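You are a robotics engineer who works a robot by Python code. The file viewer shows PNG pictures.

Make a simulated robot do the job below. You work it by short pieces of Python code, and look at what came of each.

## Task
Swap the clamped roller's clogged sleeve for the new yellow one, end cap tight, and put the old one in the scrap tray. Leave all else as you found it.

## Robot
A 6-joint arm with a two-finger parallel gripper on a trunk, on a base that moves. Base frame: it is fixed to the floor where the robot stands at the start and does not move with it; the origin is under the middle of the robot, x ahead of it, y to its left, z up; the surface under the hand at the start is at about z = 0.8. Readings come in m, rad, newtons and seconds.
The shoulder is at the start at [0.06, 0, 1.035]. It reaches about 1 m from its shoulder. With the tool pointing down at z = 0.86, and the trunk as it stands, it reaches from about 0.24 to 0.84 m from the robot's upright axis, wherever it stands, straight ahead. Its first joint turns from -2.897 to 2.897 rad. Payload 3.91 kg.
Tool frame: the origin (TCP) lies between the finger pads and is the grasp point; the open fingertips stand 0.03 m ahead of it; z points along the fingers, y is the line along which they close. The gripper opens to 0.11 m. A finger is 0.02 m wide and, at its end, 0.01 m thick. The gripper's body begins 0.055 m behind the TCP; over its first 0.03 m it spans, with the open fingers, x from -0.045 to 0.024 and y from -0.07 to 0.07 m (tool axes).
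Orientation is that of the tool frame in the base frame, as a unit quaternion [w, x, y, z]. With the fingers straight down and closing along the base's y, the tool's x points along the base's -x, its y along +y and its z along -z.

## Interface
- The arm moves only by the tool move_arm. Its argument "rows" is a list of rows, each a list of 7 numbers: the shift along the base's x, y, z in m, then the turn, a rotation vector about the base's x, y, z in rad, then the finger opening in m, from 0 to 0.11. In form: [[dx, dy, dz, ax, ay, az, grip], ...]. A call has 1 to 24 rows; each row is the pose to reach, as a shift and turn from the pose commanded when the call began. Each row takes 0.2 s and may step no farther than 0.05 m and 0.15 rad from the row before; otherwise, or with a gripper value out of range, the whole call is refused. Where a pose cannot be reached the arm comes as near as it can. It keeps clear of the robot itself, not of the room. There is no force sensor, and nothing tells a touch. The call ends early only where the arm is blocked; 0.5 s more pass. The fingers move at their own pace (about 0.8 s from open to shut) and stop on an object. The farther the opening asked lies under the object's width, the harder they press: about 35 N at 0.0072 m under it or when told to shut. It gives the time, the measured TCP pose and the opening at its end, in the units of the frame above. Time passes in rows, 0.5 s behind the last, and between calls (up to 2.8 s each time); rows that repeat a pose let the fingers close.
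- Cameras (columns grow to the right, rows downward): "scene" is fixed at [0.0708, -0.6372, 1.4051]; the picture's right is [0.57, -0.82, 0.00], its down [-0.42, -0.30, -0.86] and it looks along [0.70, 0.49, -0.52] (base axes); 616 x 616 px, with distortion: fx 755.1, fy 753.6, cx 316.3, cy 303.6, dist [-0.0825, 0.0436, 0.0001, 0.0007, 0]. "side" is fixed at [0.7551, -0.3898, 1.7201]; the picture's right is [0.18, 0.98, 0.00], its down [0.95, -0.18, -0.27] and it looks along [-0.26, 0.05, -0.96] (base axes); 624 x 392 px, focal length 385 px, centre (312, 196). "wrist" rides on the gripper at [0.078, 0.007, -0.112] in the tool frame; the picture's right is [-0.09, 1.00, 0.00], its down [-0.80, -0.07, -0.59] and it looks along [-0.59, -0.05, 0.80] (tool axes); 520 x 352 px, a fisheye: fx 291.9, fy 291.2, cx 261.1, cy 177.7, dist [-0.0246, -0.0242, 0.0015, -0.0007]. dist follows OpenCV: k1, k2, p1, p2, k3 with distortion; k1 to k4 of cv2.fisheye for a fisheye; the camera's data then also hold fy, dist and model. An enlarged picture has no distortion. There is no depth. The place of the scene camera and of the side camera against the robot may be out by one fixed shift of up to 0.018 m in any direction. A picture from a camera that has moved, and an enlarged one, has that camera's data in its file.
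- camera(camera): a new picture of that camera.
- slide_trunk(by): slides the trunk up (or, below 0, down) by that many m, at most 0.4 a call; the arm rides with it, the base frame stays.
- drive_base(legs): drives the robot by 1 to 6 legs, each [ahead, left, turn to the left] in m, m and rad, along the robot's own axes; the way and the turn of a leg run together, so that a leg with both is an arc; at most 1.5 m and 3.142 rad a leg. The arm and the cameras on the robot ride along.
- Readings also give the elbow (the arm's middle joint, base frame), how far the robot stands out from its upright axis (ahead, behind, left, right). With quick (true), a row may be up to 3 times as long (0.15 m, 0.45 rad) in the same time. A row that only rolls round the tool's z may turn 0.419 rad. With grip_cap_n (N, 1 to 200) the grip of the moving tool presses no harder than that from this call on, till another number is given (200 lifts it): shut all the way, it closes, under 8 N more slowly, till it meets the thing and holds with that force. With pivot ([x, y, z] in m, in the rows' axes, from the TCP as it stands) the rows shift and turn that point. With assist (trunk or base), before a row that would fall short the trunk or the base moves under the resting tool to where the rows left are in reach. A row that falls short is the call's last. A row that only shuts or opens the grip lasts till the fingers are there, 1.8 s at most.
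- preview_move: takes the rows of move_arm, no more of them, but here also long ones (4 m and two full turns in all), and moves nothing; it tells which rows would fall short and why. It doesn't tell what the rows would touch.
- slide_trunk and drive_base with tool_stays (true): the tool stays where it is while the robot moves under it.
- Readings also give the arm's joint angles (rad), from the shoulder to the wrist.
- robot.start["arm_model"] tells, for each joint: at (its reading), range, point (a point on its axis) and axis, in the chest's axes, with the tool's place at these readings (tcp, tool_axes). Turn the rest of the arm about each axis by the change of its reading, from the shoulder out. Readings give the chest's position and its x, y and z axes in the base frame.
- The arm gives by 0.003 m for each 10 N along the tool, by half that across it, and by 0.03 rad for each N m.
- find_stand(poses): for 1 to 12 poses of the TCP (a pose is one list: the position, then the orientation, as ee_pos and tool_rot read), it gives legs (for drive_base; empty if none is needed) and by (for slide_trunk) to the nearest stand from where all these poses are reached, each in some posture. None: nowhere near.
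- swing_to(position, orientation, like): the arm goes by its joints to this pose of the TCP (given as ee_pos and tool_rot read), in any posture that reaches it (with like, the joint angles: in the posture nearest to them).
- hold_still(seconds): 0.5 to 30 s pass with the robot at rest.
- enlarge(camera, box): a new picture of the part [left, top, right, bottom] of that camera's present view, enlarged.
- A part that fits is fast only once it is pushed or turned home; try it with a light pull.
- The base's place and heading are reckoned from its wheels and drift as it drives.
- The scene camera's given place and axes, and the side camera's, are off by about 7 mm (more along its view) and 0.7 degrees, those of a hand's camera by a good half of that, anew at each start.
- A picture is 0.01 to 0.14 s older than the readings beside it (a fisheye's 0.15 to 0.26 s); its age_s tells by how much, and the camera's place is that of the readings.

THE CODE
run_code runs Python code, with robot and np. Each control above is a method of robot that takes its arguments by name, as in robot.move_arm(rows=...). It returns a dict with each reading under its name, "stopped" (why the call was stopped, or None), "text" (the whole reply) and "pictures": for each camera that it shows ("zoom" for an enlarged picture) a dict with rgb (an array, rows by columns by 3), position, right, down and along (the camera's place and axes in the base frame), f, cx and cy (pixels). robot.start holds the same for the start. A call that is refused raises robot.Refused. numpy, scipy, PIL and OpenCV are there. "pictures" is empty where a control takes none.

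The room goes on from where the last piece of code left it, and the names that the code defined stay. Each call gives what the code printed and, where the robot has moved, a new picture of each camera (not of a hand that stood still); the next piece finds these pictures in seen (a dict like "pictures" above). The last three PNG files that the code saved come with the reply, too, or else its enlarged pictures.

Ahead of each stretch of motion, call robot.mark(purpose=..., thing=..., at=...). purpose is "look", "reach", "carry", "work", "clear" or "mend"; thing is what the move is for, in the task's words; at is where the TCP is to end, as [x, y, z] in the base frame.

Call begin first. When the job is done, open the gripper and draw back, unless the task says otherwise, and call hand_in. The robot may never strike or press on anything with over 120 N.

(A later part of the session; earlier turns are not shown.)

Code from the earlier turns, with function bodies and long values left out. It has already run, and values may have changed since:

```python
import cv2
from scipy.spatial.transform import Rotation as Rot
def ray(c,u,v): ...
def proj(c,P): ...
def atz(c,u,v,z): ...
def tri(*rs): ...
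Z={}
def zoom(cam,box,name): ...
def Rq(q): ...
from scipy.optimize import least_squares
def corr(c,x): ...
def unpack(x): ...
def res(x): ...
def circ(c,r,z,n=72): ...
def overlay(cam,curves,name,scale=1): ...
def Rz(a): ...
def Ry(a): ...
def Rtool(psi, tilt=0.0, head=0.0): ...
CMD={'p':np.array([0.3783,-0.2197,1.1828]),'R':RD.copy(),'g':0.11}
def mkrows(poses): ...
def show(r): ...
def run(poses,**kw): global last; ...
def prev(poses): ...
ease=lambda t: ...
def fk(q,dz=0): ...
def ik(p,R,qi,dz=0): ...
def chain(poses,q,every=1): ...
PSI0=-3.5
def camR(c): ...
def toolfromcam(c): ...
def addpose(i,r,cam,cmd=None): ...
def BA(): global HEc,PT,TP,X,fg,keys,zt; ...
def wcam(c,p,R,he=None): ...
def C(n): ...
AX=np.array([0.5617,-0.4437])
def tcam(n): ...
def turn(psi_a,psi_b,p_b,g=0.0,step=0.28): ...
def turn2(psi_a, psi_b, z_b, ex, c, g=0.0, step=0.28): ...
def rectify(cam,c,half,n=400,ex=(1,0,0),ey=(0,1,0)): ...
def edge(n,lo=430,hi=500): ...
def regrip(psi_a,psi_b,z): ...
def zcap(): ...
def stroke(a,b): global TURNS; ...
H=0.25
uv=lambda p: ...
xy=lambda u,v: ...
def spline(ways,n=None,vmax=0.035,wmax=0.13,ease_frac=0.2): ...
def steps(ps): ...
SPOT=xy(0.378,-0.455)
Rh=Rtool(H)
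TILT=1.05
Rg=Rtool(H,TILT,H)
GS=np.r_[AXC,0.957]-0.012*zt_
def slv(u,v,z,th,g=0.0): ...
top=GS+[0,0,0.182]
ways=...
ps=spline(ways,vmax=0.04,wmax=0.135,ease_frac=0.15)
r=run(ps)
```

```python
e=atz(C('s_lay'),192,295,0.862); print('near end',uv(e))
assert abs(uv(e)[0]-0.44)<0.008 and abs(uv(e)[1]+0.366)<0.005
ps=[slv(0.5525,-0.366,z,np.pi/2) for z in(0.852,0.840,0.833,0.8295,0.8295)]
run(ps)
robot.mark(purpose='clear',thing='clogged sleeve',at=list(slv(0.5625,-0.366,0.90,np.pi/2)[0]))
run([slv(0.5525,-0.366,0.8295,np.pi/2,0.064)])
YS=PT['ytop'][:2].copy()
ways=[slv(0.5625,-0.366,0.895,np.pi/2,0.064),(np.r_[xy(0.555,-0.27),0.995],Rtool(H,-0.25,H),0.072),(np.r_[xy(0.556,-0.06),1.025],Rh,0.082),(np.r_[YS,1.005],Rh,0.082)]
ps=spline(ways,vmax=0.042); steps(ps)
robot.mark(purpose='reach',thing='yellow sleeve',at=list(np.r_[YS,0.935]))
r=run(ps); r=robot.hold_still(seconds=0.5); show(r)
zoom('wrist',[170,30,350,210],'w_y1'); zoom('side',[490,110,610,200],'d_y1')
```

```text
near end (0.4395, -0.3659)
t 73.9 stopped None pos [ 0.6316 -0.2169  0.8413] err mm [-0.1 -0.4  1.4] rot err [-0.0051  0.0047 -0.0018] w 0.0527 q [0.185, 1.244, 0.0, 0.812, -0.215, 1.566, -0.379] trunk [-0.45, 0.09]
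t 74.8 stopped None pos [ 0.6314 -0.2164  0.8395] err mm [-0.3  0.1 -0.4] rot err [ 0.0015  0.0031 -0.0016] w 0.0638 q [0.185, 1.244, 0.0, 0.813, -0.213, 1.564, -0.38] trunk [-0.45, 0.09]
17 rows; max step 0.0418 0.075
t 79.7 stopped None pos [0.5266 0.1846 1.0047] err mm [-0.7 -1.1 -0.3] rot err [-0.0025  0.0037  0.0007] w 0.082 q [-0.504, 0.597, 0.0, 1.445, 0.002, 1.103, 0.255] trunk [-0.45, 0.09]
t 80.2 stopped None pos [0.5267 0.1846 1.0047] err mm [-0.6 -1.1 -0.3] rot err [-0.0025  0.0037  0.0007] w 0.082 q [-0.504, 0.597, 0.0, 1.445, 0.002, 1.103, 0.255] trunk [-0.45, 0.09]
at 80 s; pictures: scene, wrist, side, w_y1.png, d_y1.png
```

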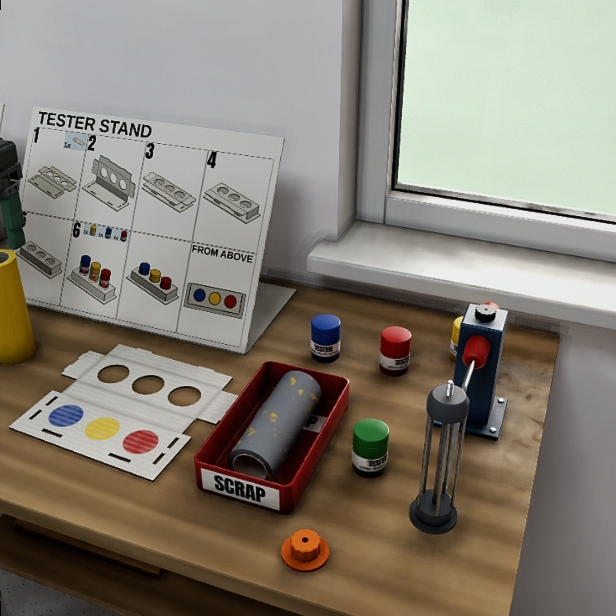

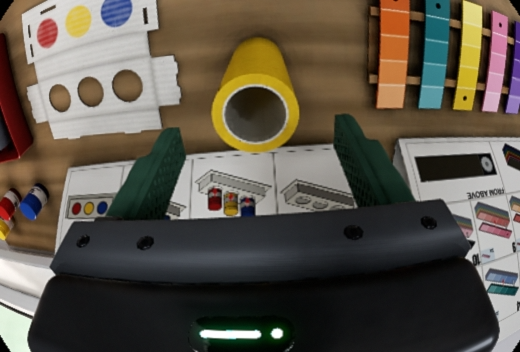

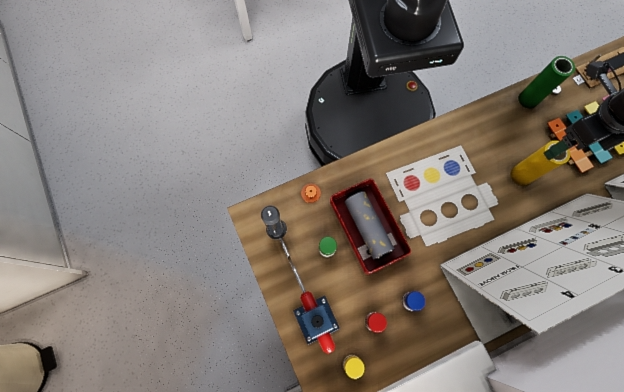

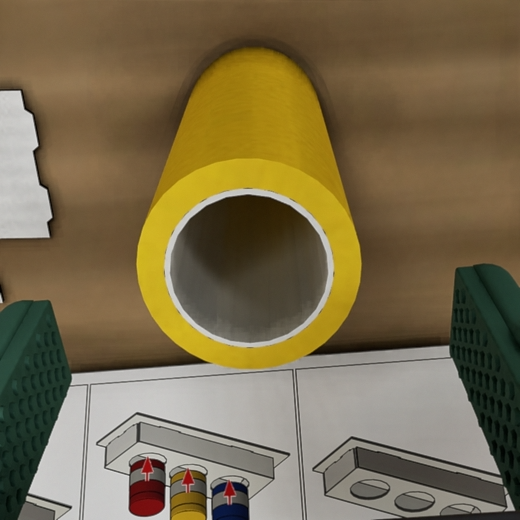

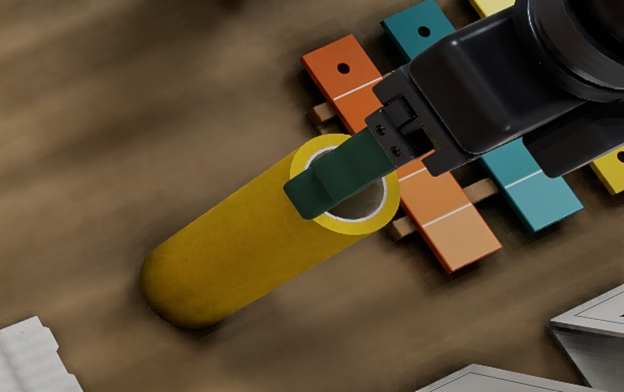

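```python
def yellowmask(im):
    im=im.astype(float); return ((im[...,0]-im[...,2]>110)&(im[...,1]-im[...,2]>90)).astype(np.uint8)
def fitcirc(P):
    A=np.c_[2*P[:,0],2*P[:,1],np.ones(len(P))]; s=np.linalg.lstsq(A,(P[:,:2]**2).sum(1),rcond=None)[0]
    return s[:2],np.sqrt(s[2]+s[0]**2+s[1]**2),np.std(np.hypot(*(P[:,:2]-s[:2]).T))
m=yellowmask(Z['w_y1']['rgb']); cs,hh=cv2.findContours(m,cv2.RETR_CCOMP,cv2.CHAIN_APPROX_NONE)
cs=sorted(cs,key=cv2.contourArea)[::-1]
inner=[c for c in cs if 15000<cv2.contourArea(c)<26000 and abs(c[:,0,1].mean()-268)<15][0][:,0]
outer=cs[0][:,0]; outer=outer[outer[:,1]>235]
for zz in(0.053,0.055,0.057):
    print(zz,[fitcirc(np.array([atz(tcam('w_y1'),u,v,zz) for u,v in c[::3]])) for c in(inner,outer)])
print(toolfromcam(Z['w_y1'])[0],Rot.from_matrix(toolfromcam(Z['w_y1'])[1]@Rh.T).as_rotvec())
c0=fitcirc(np.array([atz(tcam('w_y1'),u,v,0.055) for u,v in inner[::3]]))[0]
overlay(tcam('w_y1'),[circ(c0,0.027,0.055),circ(c0,0.019,0.055),circ(c0,0.027,0.205)],'o1')
```

```text
0.053 [(array([ 0.00182053, -0.00134025]), np.float64(0.020366767954367985), np.float64(7.157374898178183e-05)), (array([ 0.00205991, -0.00142417]), np.float64(0.02633785787373872), np.float64(9.990839095086659e-05))]
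0.055 [(array([ 0.00092987, -0.00145592]), np.float64(0.020618930248364066), np.float64(7.24599082768454e-05)), (array([ 0.00117222, -0.00154088]), np.float64(0.02666394862487141), np.float64(0.00010114536331231712))]
0.057 [(array([ 3.92066139e-05, -1.57158794e-03]), np.float64(0.02087109254236016), np.float64(7.334606757190708e-05)), (array([ 0.00028452, -0.00165759]), np.float64(0.026990039376004107), np.float64(0.00010238233567376837))]
[0.52814174 0.18549155 1.00474614] [ 0.00030863  0.00334162 -0.00075437]
at 80 s; pictures: o1.png
```

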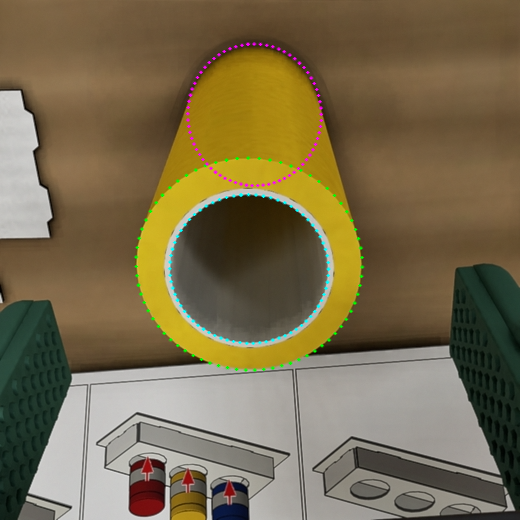

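```python
d=Rh@np.array([0.0009,-0.0014,0]); gy=np.r_[YS+d[:2],0.935]; p0=CMD['p'].copy()
ps=[]
for i in range(1,6):
    t=i/5; p=p0+(gy-p0)*ease(t); p[:2]=p0[:2]+(gy-p0)[:2]*min(1,t*2.5); ps.append((p,Rh,0.082-0.012*t))
ps.append((gy,Rh,0.0))
r=run(ps)
zoom('wrist',[170,30,350,210],'w_y2')
assert 0.05<r['width']<0.056
hv=np.r_[0.5622,-0.4430,1.152]
ways=[(gy+[0,0,0.045],Rh,0),(np.r_[xy(0.53,-0.10),1.09],Rh,0),(np.r_[xy(0.46,-0.45),1.165],Rh,0),(hv,Rh,0)]
ps=spline(ways,vmax=0.045); steps(ps)
for p in ps: print(uv(p[0]),round(p[0][2]-0.135,3),end='; ')
robot.mark(purpose='carry',thing='yellow sleeve',at=list(np.r_[hv[:2],0.98]))
r=run(ps); r=robot.hold_still(seconds=0.5); show(r)
zoom('wrist',[190,10,330,150],'w_y3'); zoom('scene',[395,320,505,430],'s_y3')
```

```text
t 82.7 stopped None pos [0.5277 0.1831 0.9356] err mm [ 0.9 -1.   0.6] rot err [0.0017 0.0022 0.0007] w 0.0523 q [-0.503, 0.695, 0.0, 1.517, 0.002, 0.929, 0.253] trunk [-0.45, 0.09]
21 rows; max step 0.0484 0.0
(0.556, 0.0481) 0.81; (0.556, 0.0481) 0.829; (0.5558, 0.0471) 0.853; (0.5531, 0.031) 0.882; (0.5473, -0.0026) 0.909; (0.54, -0.0445) 0.932; (0.5325, -0.0863) 0.95; (0.5258, -0.1224) 0.963; (0.5187, -0.1592) 0.976; (0.5112, -0.1973) 0.988; (0.5035, -0.2365) 0.999; (0.4955, -0.2763) 1.009; (0.4874, -0.3166) 1.017; (0.4791, -0.357) 1.023; (0.4708, -0.3974) 1.028; (0.4626, -0.4373) 1.03; (0.4544, -0.4768) 1.029; (0.4467, -0.5138) 1.026; (0.4408, -0.5414) 1.022; (0.437, -0.5596) 1.019; (0.4351, -0.5683) 1.017; t 88.0 stopped None pos [ 0.561  -0.4446  1.1522] err mm [-1.2 -1.6  0.2] rot err [0.0037 0.0025 0.0007] w 0.0523 q [0.628, 0.885, 0.0, 0.511, 0.002, 1.745, -0.878] trunk [-0.45, 0.09]
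t 88.5 stopped None pos [ 0.5609 -0.4449  1.1521] err mm [-1.3 -1.9  0.1] rot err [0.0037 0.0025 0.0007] w 0.0523 q [0.628, 0.885, 0.0, 0.511, 0.002, 1.745, -0.878] trunk [-0.45, 0.09]
at 89 s; pictures: scene, wrist, side, w_y2.png, w_y3.png, s_y3.png
```

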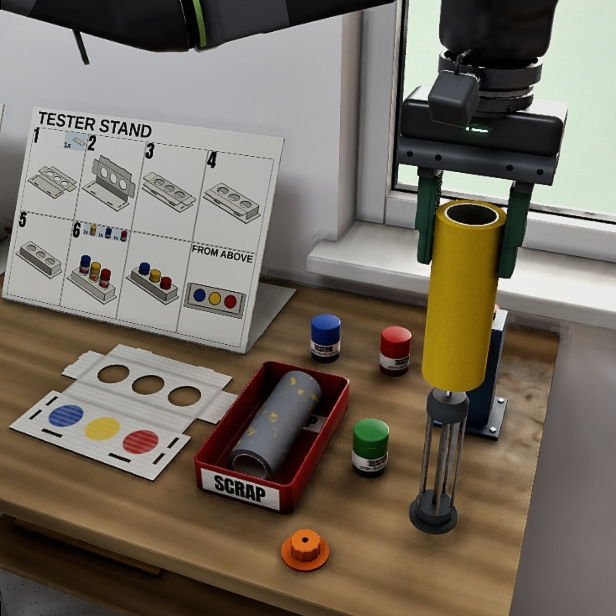

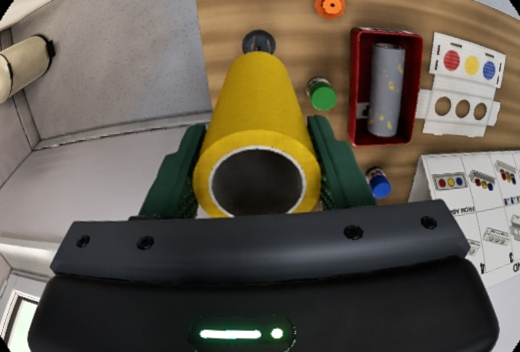

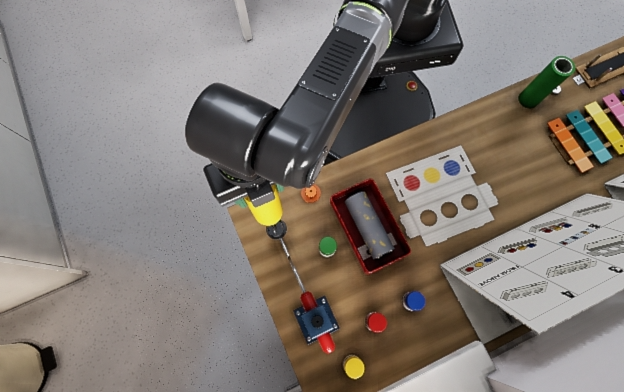

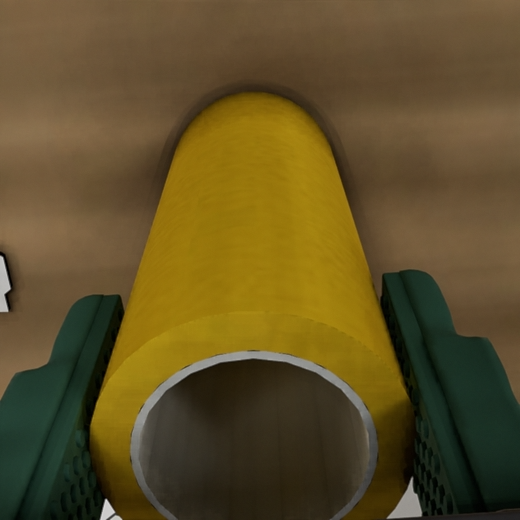

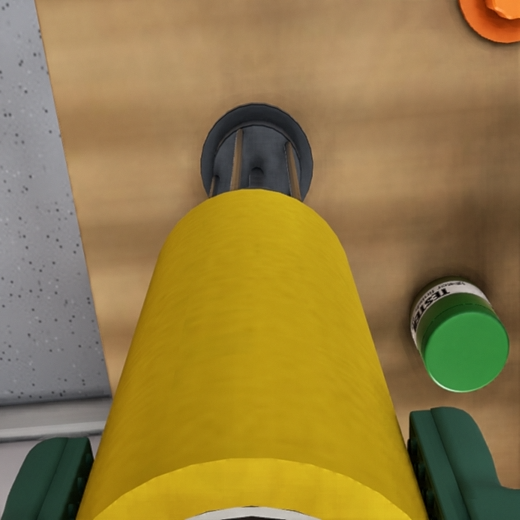

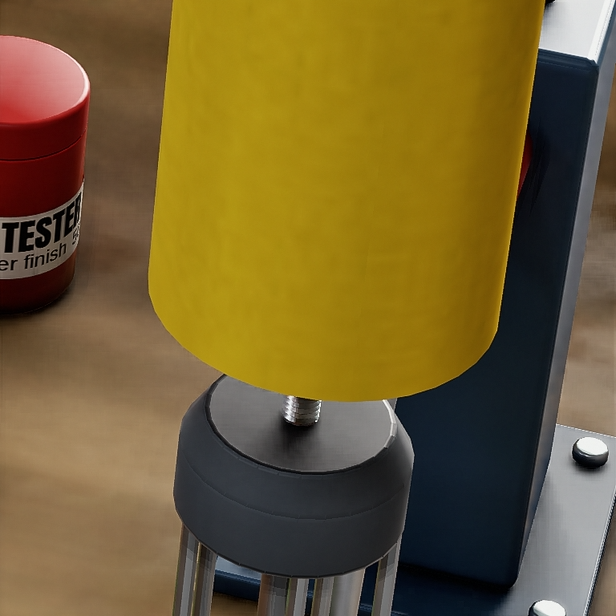

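```python
def ymask2(im):
    im=im.astype(float); return ((im[...,0]-im[...,2]>45)&(im[...,2]<0.3*im[...,0])&(im[...,1]>0.6*im[...,0])).astype(np.uint8)
def fitr(P,r):
    s=least_squares(lambda c:np.hypot(*(P[:,:2]-c).T)-r,P[:,:2].mean(0)+ (fitcirc(P)[0]-P[:,:2].mean(0))); return s.x,np.std(s.fun)
m=ymask2(Z['s_y3']['rgb']); pts_=[(u,np.where(m[250:420,u])[0].max()+250.5) for u in range(156,492,4)]
for zb in(1.0155,1.0165,1.0175):
    P=np.array([atz(C('s_y3'),u,v,zb) for u,v in pts_]); c,r_,sd=fitcirc(P); print(zb,'scene',uv(c),round(r_,4),uv(fitr(P,0.0269)[0]))
print('core',uv(AX), 'rod', uv(np.array([0.56137,-0.44365])))
m=ymask2(Z['w_y3']['rgb']); pts_=[(u,np.where(m[150:300,u])[0].min()+149.5) for u in range(170,342,3)]
P=np.array([atz(tcam('w_y3'),u,v,0.1356) for u,v in pts_]); print('bottom in tool',fitcirc(P),fitr(P,0.0269))
g=Z['w_y3']['rgb'].astype(float).sum(2); pts_=[(u,np.where(g[80:180,u]<300)[0].min()+79.5) for u in range(204,311,2)]
P=np.array([atz(tcam('w_y3'),u,v,1.1521-0.8448) for u,v in pts_]); print('foot flange in tool',fitcirc(P))
print(toolfromcam(Z['w_y3'])[0],Rot.from_matrix(toolfromcam(Z['w_y3'])[1]@Rh.T).as_rotvec())
overlay(C('s_y3'),[circ(AX,0.027,1.0165),circ(AX,0.0185,0.984),circ(AX,0.015,0.993)],'o1')
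zoom('scene',[410,180,530,300],'s_y3top'); overlay(C('s_y3top'),[circ(AX,0.027,1.1665),circ(AX,0.019,1.1665)],'o2')
zoom('side',[220,170,320,245],'d_y3'); overlay(C('d_y3'),[circ(AX,0.027,1.0165),circ(AX,0.024,0.8448)],'o3')
```

```text
1.0155 scene (0.4362, -0.5696) 0.0269 (0.4362, -0.5697)
1.0165 scene (0.4349, -0.5698) 0.0269 (0.4349, -0.5698)
1.0175 scene (0.4335, -0.57) 0.0268 (0.4336, -0.57)
core (0.4345, -0.5689) rod (0.4342, -0.5687)
bottom in tool (array([-0.00208953, -0.00126491]), np.float64(0.026942058695284946), np.float64(0.0001732950114990817)) (array([-0.00204456, -0.00125877]), np.float64(0.00017367396617515662))
foot flange in tool (array([-0.00078943, -0.00088498]), np.float64(0.02367815964444286), np.float64(0.0001224590402369186))
[ 0.56063759 -0.44417335  1.15207948] [ 0.00426105 -0.0003241   0.00044561]
at 89 s; pictures: o2.png, d_y3.png, o3.png
```

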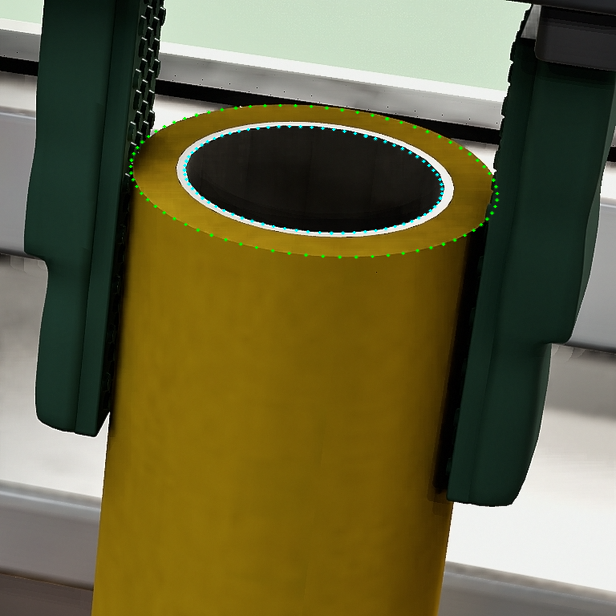

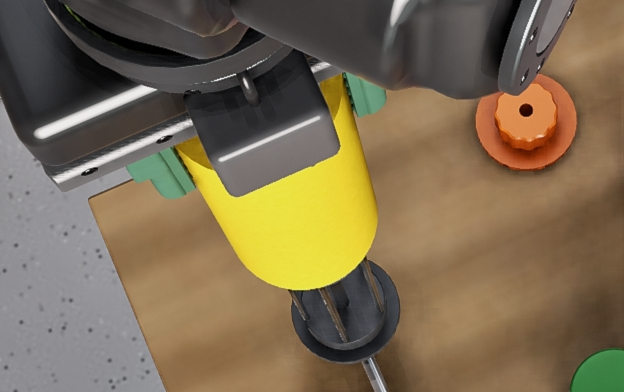

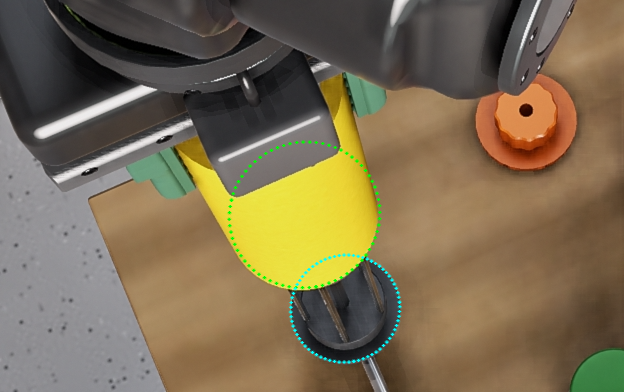

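```python
cxy=hv[:2]+xy(-0.0005,0.0008)
zs=[1.146,1.138,1.130,1.122,1.112,1.096,1.075,1.052,1.030,1.013,1.002,0.995,0.989,0.984,0.9805,0.9785,0.9785]
robot.mark(purpose='work',thing='yellow sleeve',at=list(np.r_[cxy,0.9804]))
r=run([(np.r_[cxy,z],Rh,0) for z in zs])
zoom('scene',[400,340,500,440],'s_y4'); zoom('scene',[385,450,495,560],'s_y4foot')
overlay(C('s_y4'),[circ(AX,0.027,0.9948)],'o1'); overlay(C('s_y4foot'),[circ(AX,0.027,0.8448)],'o2')
```

```text
t 92.0 stopped None pos [ 0.5615 -0.4444  0.9806] err mm [-0.  -2.1  2.1] rot err [0.002  0.0002 0.0007] w 0.0523 q [0.627, 0.969, 0.0, 0.838, 0.002, 1.333, -0.876] trunk [-0.45, 0.09]
at 92 s; pictures: scene, wrist, side, s_y4foot.png, o1.png, o2.png
```

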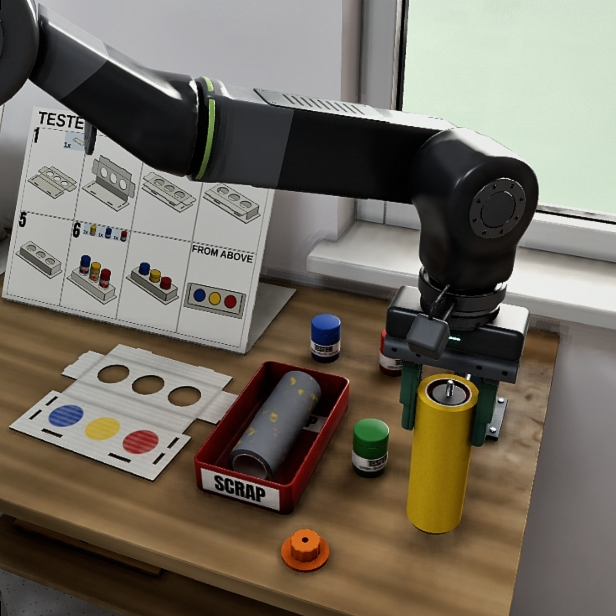

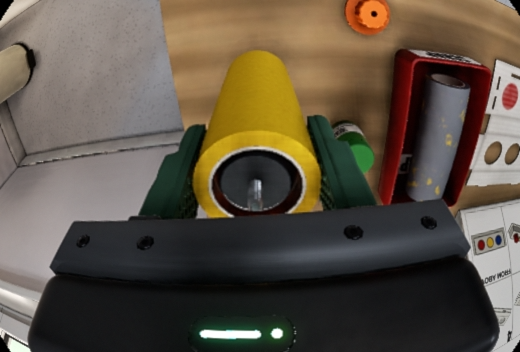

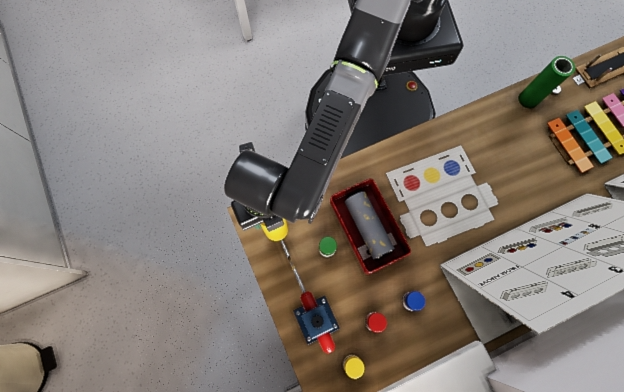

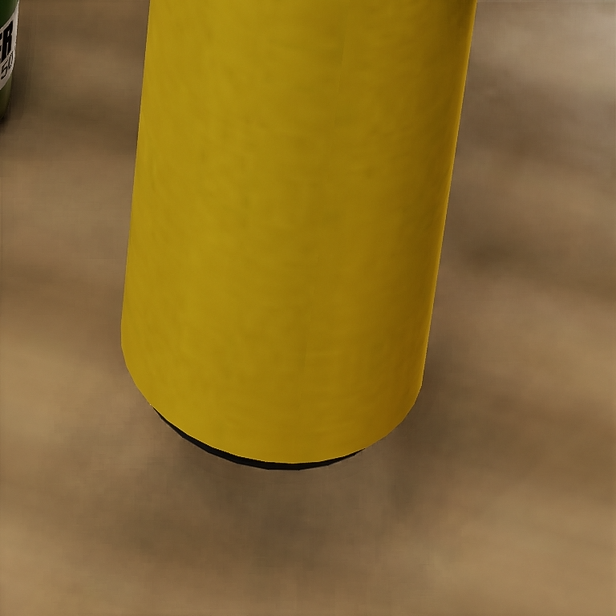

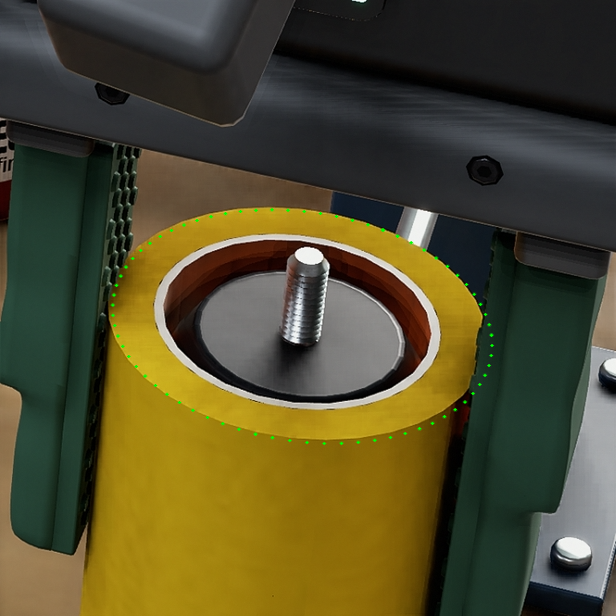

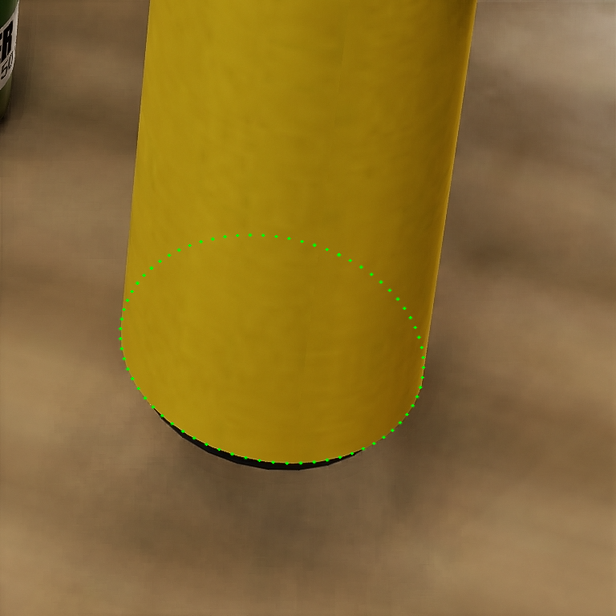

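```python
robot.mark(purpose='clear',thing='yellow sleeve',at=list(np.r_[cxy,1.06]))
run([(np.r_[cxy,0.980],Rh,0.0),(np.r_[cxy,0.980],Rh,0.072)])
ways=[(np.r_[cxy,1.052],Rh,0.072),(np.r_[xy(0.405,-0.51),1.068],Rh,0.06),(np.r_[SPOT,1.01],Rh,0.05),(np.r_[SPOT,0.8358],Rh,0.046)]
ps=spline(ways,vmax=0.038); steps(ps)
for p in ps: print(uv(p[0]),round(p[0][2],3),end='; ')
robot.mark(purpose='reach',thing='end cap',at=list(np.r_[SPOT,0.8358]))
r=run(ps)
zoom('wrist',[180,70,340,230],'w_c1'); zoom('scene',[400,340,500,440],'s_y5'); zoom('side',[220,190,320,253],'d_y5')
```

```text
t 93.1 stopped None pos [ 0.5619 -0.4429  0.9811] err mm [ 0.4 -0.6  1.1] rot err [0.0037 0.0025 0.0007] w 0.0722 q [0.625, 0.969, 0.0, 0.84, 0.002, 1.333, -0.876] trunk [-0.45, 0.09]
15 rows; max step 0.0378 0.0
(0.4346, -0.5675) 0.992; (0.4346, -0.5675) 1.015; (0.4346, -0.5675) 1.044; (0.4313, -0.5612) 1.058; (0.4144, -0.5284) 1.066; (0.3999, -0.4998) 1.066; (0.3868, -0.473) 1.046; (0.3785, -0.456) 1.017; (0.378, -0.455) 0.991; (0.378, -0.455) 0.963; (0.378, -0.455) 0.933; (0.378, -0.455) 0.9; (0.378, -0.455) 0.868; (0.378, -0.455) 0.846; (0.378, -0.455) 0.836; t 96.7 stopped None pos [ 0.4783 -0.3482  0.8358] err mm [-0.5 -0.9  0. ] rot err [0.0017 0.0022 0.0007] w 0.0463 q [0.574, 0.937, 0.0, 1.407, 0.0, 0.798, -0.824] trunk [-0.45, 0.09]
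at 97 s; pictures: scene, wrist, side, w_c1.png, s_y5.png, d_y5.png
```

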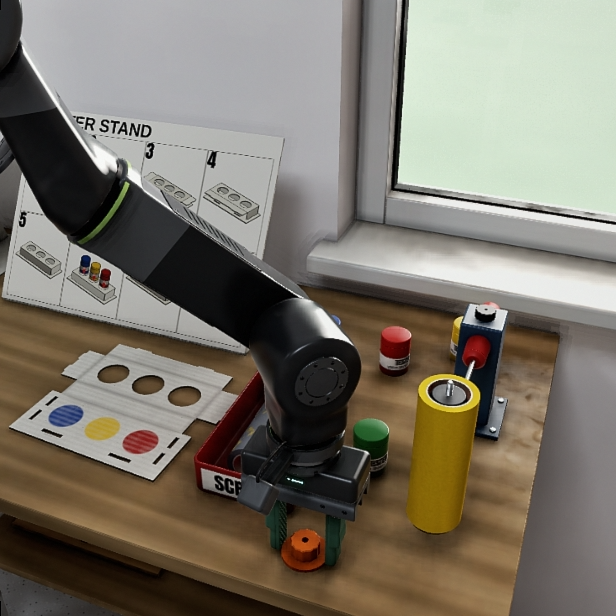

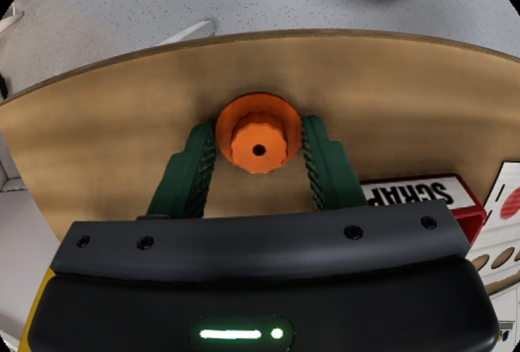

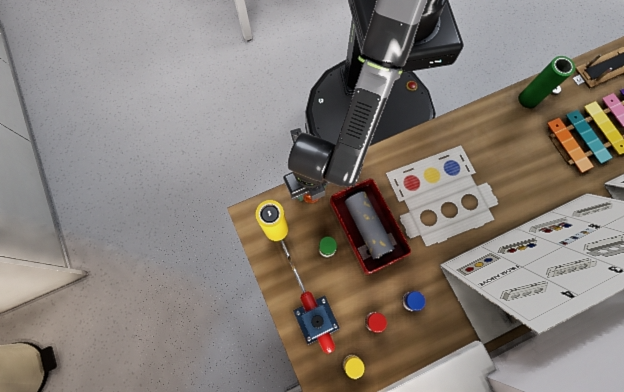

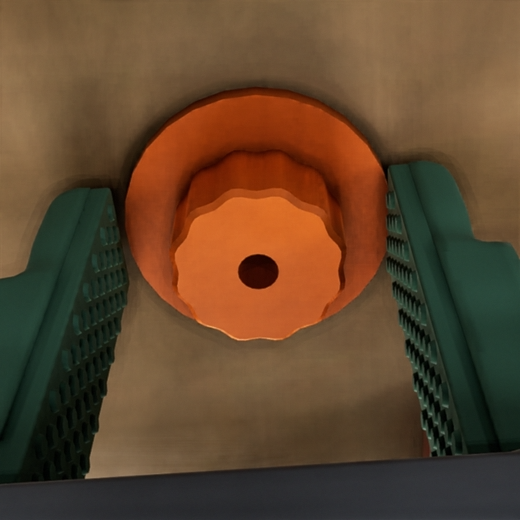

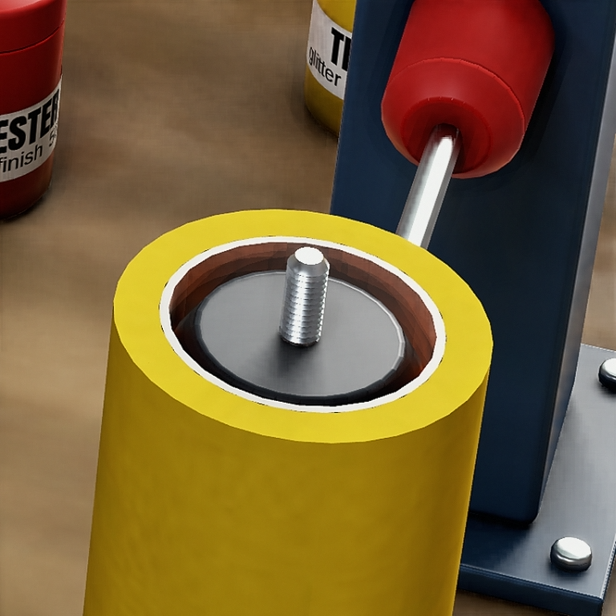

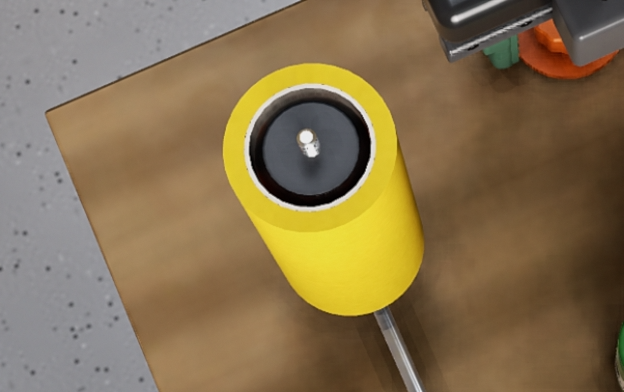

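```python
r=run([(CMD['p'].copy(),Rh,0.0)])
assert 0.027<r['width']<0.031
PSI1=2.22
hc=np.r_[0.5624,-0.4430,1.047]
ways=[(np.r_[SPOT,0.93],Rh,0),(np.r_[SPOT,1.03],Rtool(0.95),0),(np.r_[xy(0.405,-0.51),1.066],Rtool(1.6),0),(np.r_[hc[:2],1.058],Rtool(2.12),0),(hc,Rtool(PSI1),0)]
ps=spline(ways,vmax=0.036,wmax=0.14,ease_frac=0.15); steps(ps)
for p in ps: print(uv(p[0]),round(p[0][2]-0.036,3),end='; ')
robot.mark(purpose='carry',thing='end cap',at=list(np.r_[hc[:2],1.035]))
r=run(ps); r=robot.hold_still(seconds=0.5); show(r)
zoom('wrist',[180,70,340,230],'w_c2'); zoom('scene',[400,330,500,430],'s_c2'); zoom('side',[220,190,320,253],'d_c2')
```

```text
t 97.7 stopped None pos [ 0.4795 -0.3492  0.8357] err mm [ 0.7 -1.9 -0.1] rot err [0.0037 0.0025 0.0007] w 0.0286 q [0.574, 0.939, 0.0, 1.403, 0.002, 0.803, -0.826] trunk [-0.45, 0.09]
21 rows; max step 0.0305 0.127
(0.378, -0.455) 0.809; (0.378, -0.455) 0.831; (0.378, -0.455) 0.861; (0.378, -0.455) 0.89; (0.378, -0.455) 0.913; (0.378, -0.455) 0.935; (0.378, -0.455) 0.955; (0.378, -0.455) 0.972; (0.378, -0.455) 0.986; (0.3782, -0.4553) 0.997; (0.3808, -0.4608) 1.007; (0.3859, -0.4713) 1.016; (0.3925, -0.4847) 1.024; (0.3995, -0.499) 1.029; (0.4061, -0.5122) 1.03; (0.4147, -0.5288) 1.029; (0.4244, -0.5476) 1.028; (0.4323, -0.5627) 1.025; (0.4353, -0.5684) 1.022; (0.4353, -0.5684) 1.015; (0.4353, -0.5684) 1.011; t 102.2 stopped None pos [ 0.5633 -0.4435  1.0467] err mm [ 0.9 -0.5 -0.3] rot err [ 0.0018  0.0036 -0.003 ] w 0.0286 q [0.625, 0.92, 0.0, 0.742, 0.0, 1.482, -2.841] trunk [-0.45, 0.09]
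t 102.7 stopped None pos [ 0.5633 -0.4434  1.047 ] err mm [ 0.9 -0.4  0. ] rot err [ 0.0009  0.0018 -0.0057] w 0.0286 q [0.625, 0.918, 0.0, 0.742, 0.0, 1.482, -2.84] trunk [-0.45, 0.09]
at 103 s; pictures: scene, wrist, side, w_c2.png, s_c2.png, d_c2.png
```

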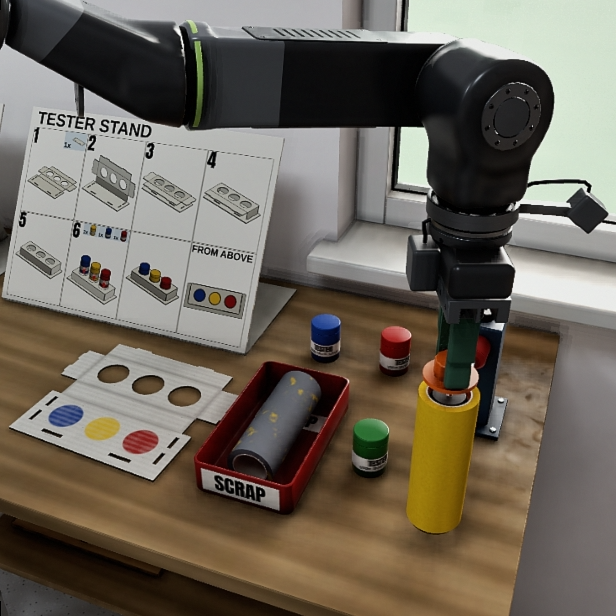

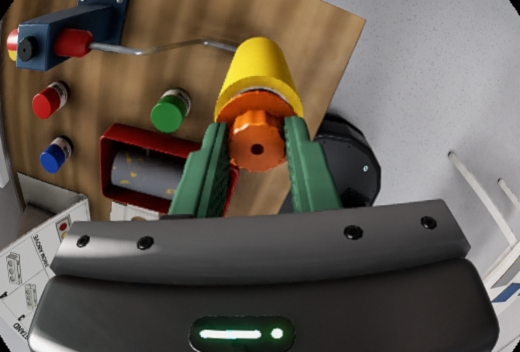

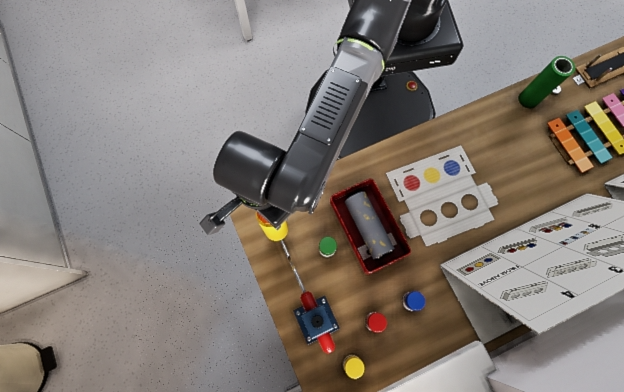

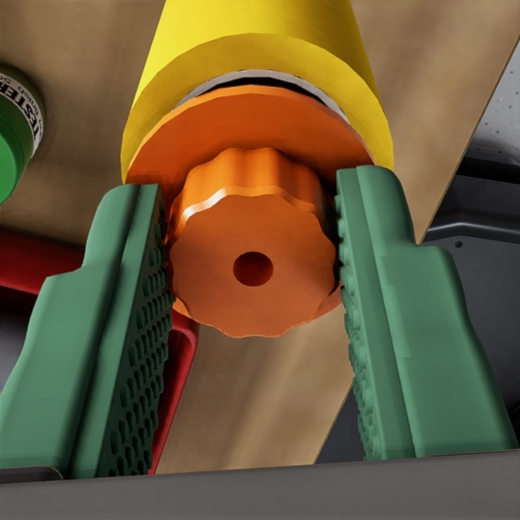

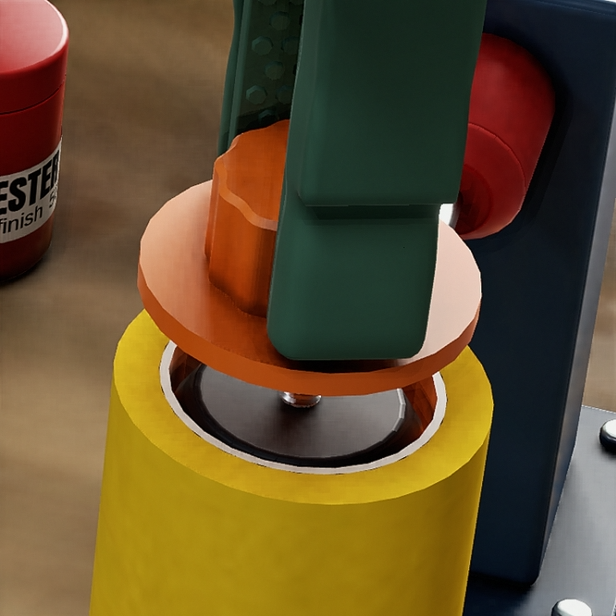

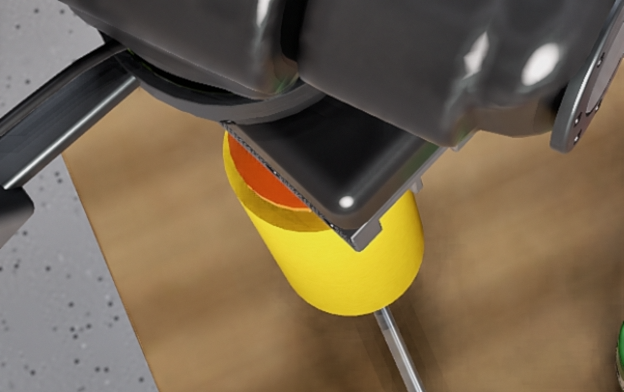

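```python
def omask(im):
    im=im.astype(float); return ((im[...,0]>70)&(im[...,1]<0.55*im[...,0])&(im[...,2]<0.3*im[...,0])).astype(np.uint8)
# flange lower rim in the scene camera, now and when the cap was on its thread
def rim(n,lo,hi,us):
    m=omask(Z[n]['rgb']); out=[]
    for u in us:
        w=np.where(m[lo:hi,u])[0]
        if len(w): out.append((u,w.max()+lo+0.5))
    return out
us=list(range(146,168,2))+list(range(205,395,4))+list(range(448,476,2))
pr=rim('s_c2',280,398,us)
for zb in(1.010,1.011,1.012):
    P=np.array([atz(C('s_c2'),u,v,zb) for u,v in pr]); print(zb,'now',fitr(P,0.024))
pr0=rim('s_t6',350,492,list(range(142,466,4))); P=np.array([atz(C('s_t6'),u,v,0.9966) for u,v in pr0]); print('on thread',fitr(P,0.024))
# wrist: sleeve top rim in the tool frame vs cap hole
print('cap in tool',atz(tcam('w_c2'),253,269,0.0157))
im=Z['w_c2']['rgb'].astype(float)
P=np.array([atz(tcam('w_c2'),u,v,1.047-0.9948) for u,v in[(121,172),(123,135),(135,102),(152,76),(180,54),(215,39),(255,33),(295,38),(330,55),(360,80),(381,110),(392,145)]]); print('sleeve in tool',fitr(P,0.027))
overlay(tcam('w_c2'),[circ(fitr(P,0.027)[0],0.027,0.0522),circ(fitr(P,0.027)[0],0.0205,0.0522),circ([0,0],0.024,0.0357),circ([0,0],0.0033,0.0157)],'o1',2)
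overlay(C('s_c2'),[circ(AX,0.024,1.011),circ(AX,0.024,1.015),circ(AX,0.027,0.9948)],'o2',1.5)
overlay(C('d_c2'),[circ(AX,0.024,1.011),circ(AX,0.027,0.9948)],'o3',2)
```

```text
1.01 now (array([ 0.56299546, -0.44227638]), np.float64(0.0002641041123737055))
1.011 now (array([ 0.56179604, -0.4427569 ]), np.float64(0.00027046067761084914))
1.012 now (array([ 0.56059662, -0.44323741]), np.float64(0.0002775795812396602))
on thread (array([ 0.56158105, -0.44365097]), np.float64(8.557973024306906e-05))
cap in tool [-0.00015952  0.00012234  0.0157    ]
sleeve in tool (array([0.00014041, 0.00049921]), np.float64(0.00013731012810624317))
at 103 s; pictures: o1.png, o2.png, o3.png
```

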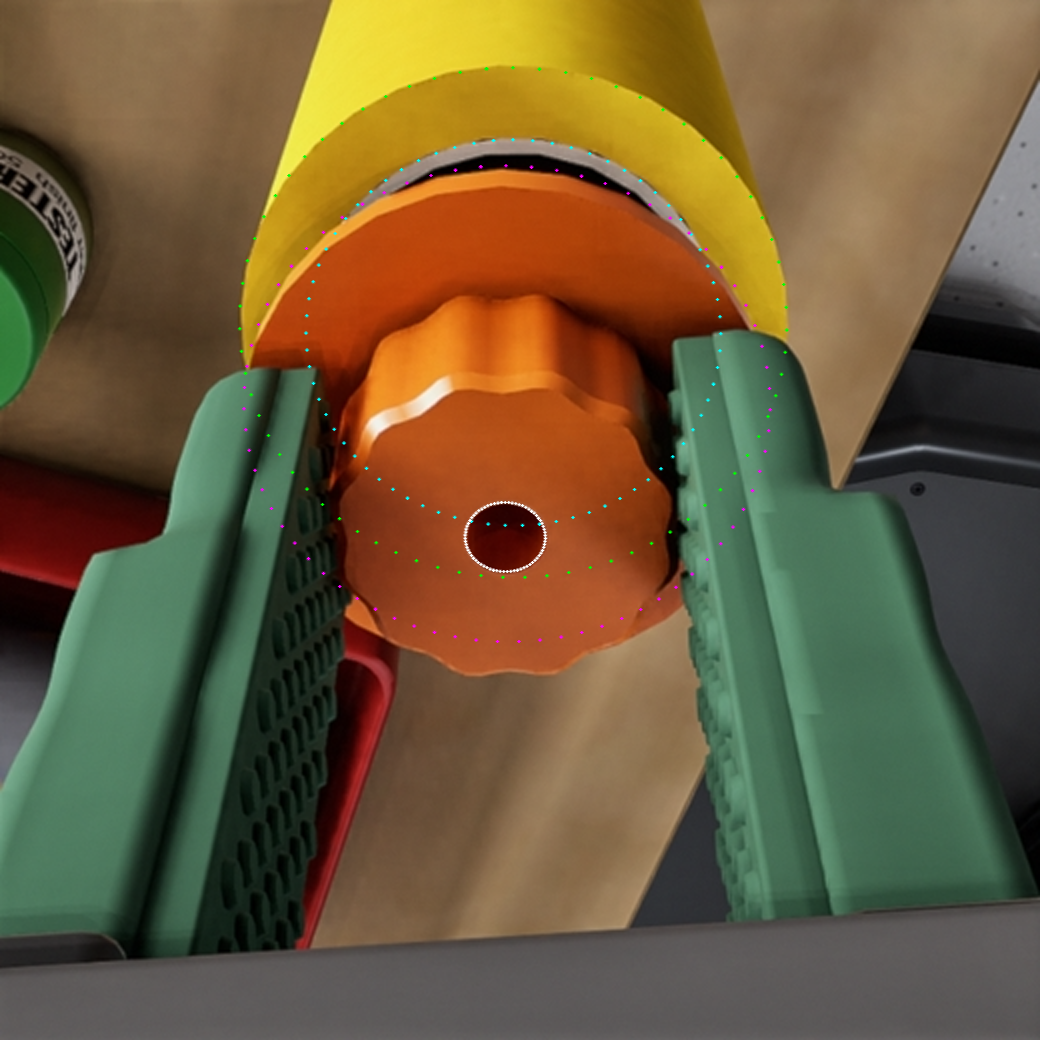

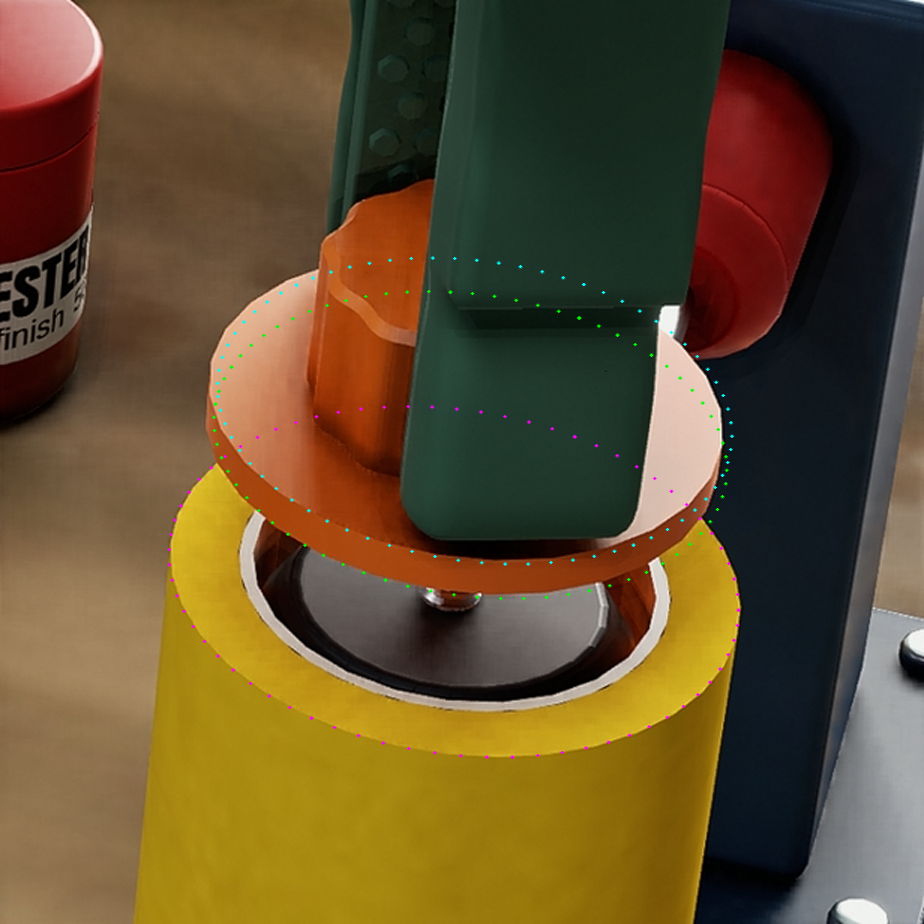

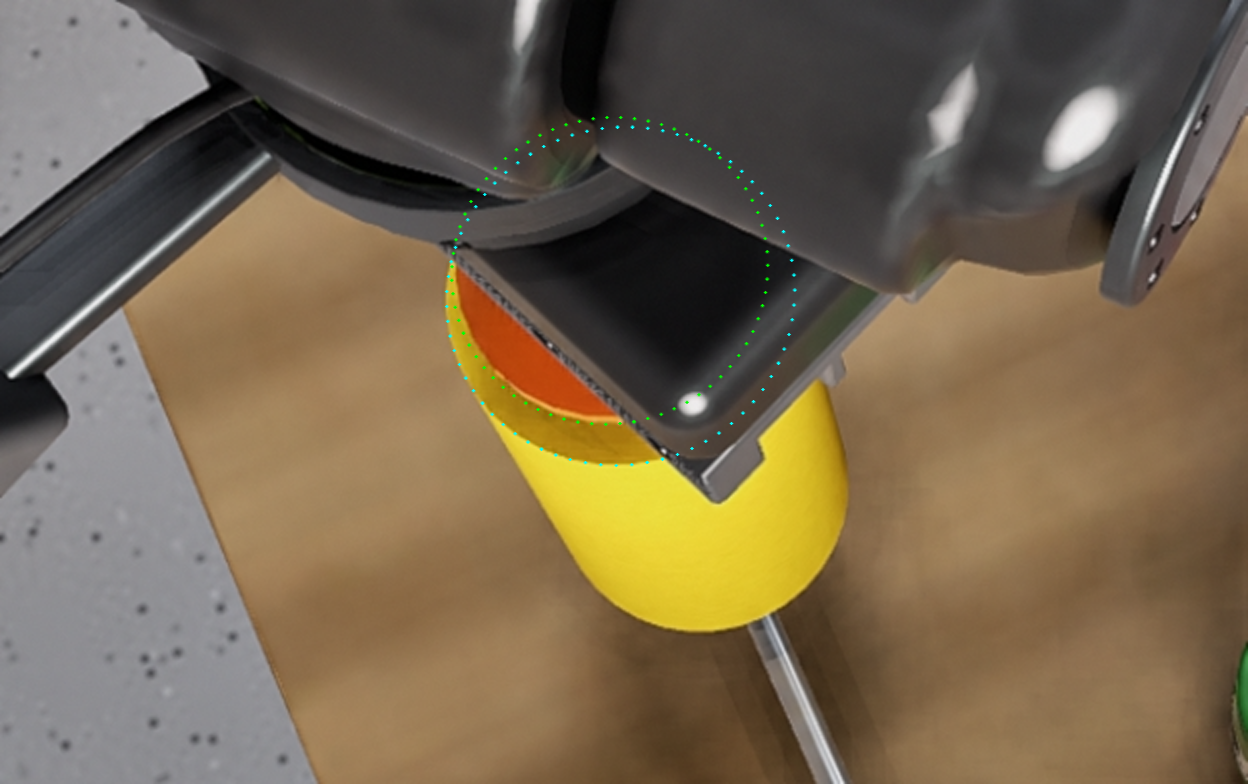

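```python
c2=hc[:2]+[-0.0001,-0.0007]
R1_=Rtool(PSI1)
r=run([(np.r_[c2,z],R1_,0) for z in(1.0455,1.043,1.0405,1.038,1.0355,1.033,1.0325)])
r=robot.hold_still(seconds=0.5); show(r)
def capz(n='s_t',lo=330):
    zoom('scene',[400,330,500,430],n)
    pr=rim(n,lo,492,list(range(146,462,4)))
    f=lambda z: np.array([np.hypot(*(atz(C(n),u,v,z[0])[:2]-[0.56158,-0.44365]))-0.024 for u,v in pr])
    s=least_squares(f,[0.997],loss='cauchy',f_scale=0.0002); return round((s.x[0]-0.9948)*1000,2),round(float(np.median(abs(s.fun)))*1000,2)
print('cap above seat, mm',capz())
zoom('wrist',[180,70,340,230],'w_c3')
```

```text
t 104.2 stopped None pos [ 0.5645 -0.4442  1.0348] err mm [ 2.2 -0.5  2.3] rot err [-0.0018  0.0009  0.0015] w 0.0286 q [0.625, 0.927, 0.0, 0.763, -0.002, 1.452, -2.847] trunk [-0.45, 0.09]
t 104.7 stopped None pos [ 0.5645 -0.4442  1.0348] err mm [ 2.2 -0.5  2.3] rot err [-0.0018  0.0009  0.0015] w 0.0286 q [0.625, 0.927, 0.0, 0.761, -0.002, 1.452, -2.847] trunk [-0.45, 0.09]
cap above seat, mm (np.float64(0.92), 0.48)
at 105 s; pictures: scene, wrist, side, s_t.png, w_c3.png
```

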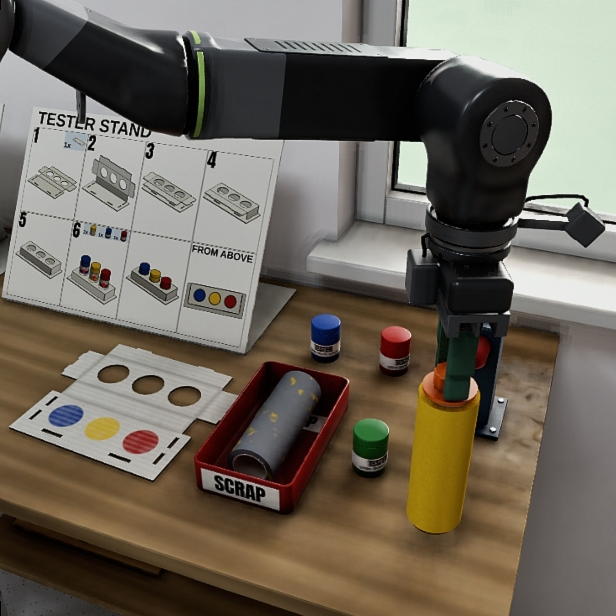

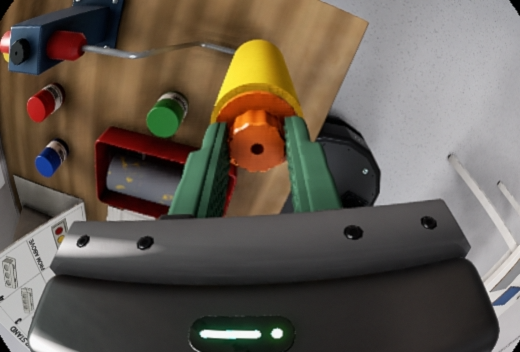

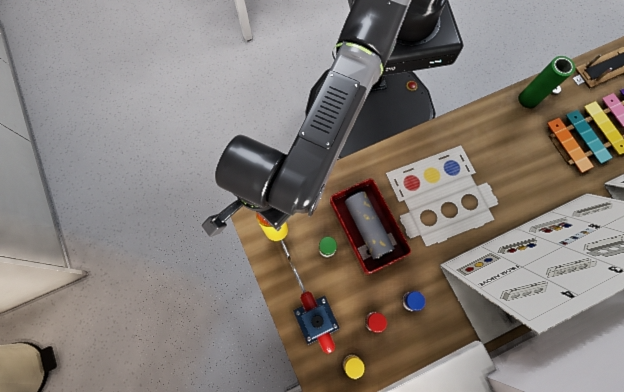

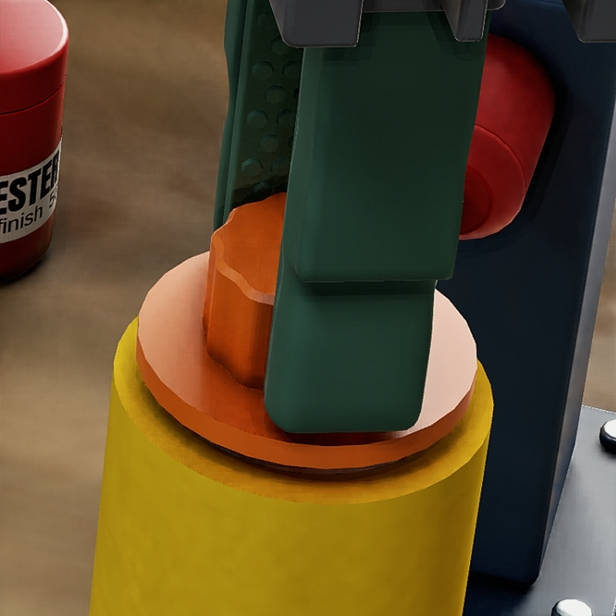

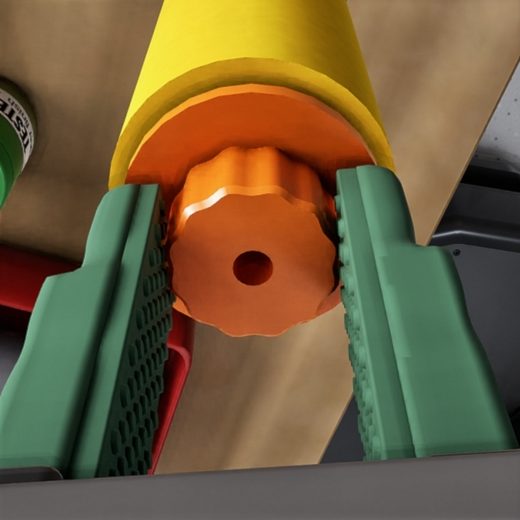

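```python
CT=np.array([0.5626,-0.4433])
ps=turn2(PSI1,PSI0,1.0322,0.0,CT,step=0.28); steps(ps)
robot.mark(purpose='work',thing='end cap',at=list(ps[-1][0]))
r=run(ps)
def capz(n='s_t'):
    zoom('scene',[400,330,500,430],n)
    im=Z[n]['rgb'].astype(float); m=(im[...,0]<110)&(im[...,1]<40)&(im[...,0]>15)
    col=m[215:300,303:322]; rows=np.where(col.mean(1)>0.5)[0]
    v=215+(rows.min()+rows.max())/2 if len(rows) else np.nan
    return v,(rows.max()-rows.min()+1 if len(rows) else 0),round((272-v)/5.75,2)
print('hole row, size, mm above seat',capz())
zoom('wrist',[180,70,340,230],'w_c4')
```

```text
22 rows; max step 0.0001 0.272
t 109.5 stopped None pos [ 0.563  -0.4439  1.034 ] err mm [ 0.4 -0.6  1.8] rot err [-0.0016  0.0023  0.0005] w 0.0286 q [0.625, 0.927, 0.0, 0.763, -0.002, 1.449, 2.875] trunk [-0.45, 0.09]
hole row, size, mm above seat (np.float64(253.5), np.int64(26), np.float64(3.22))
at 109 s; pictures: scene, wrist, side, s_t.png, w_c4.png
```

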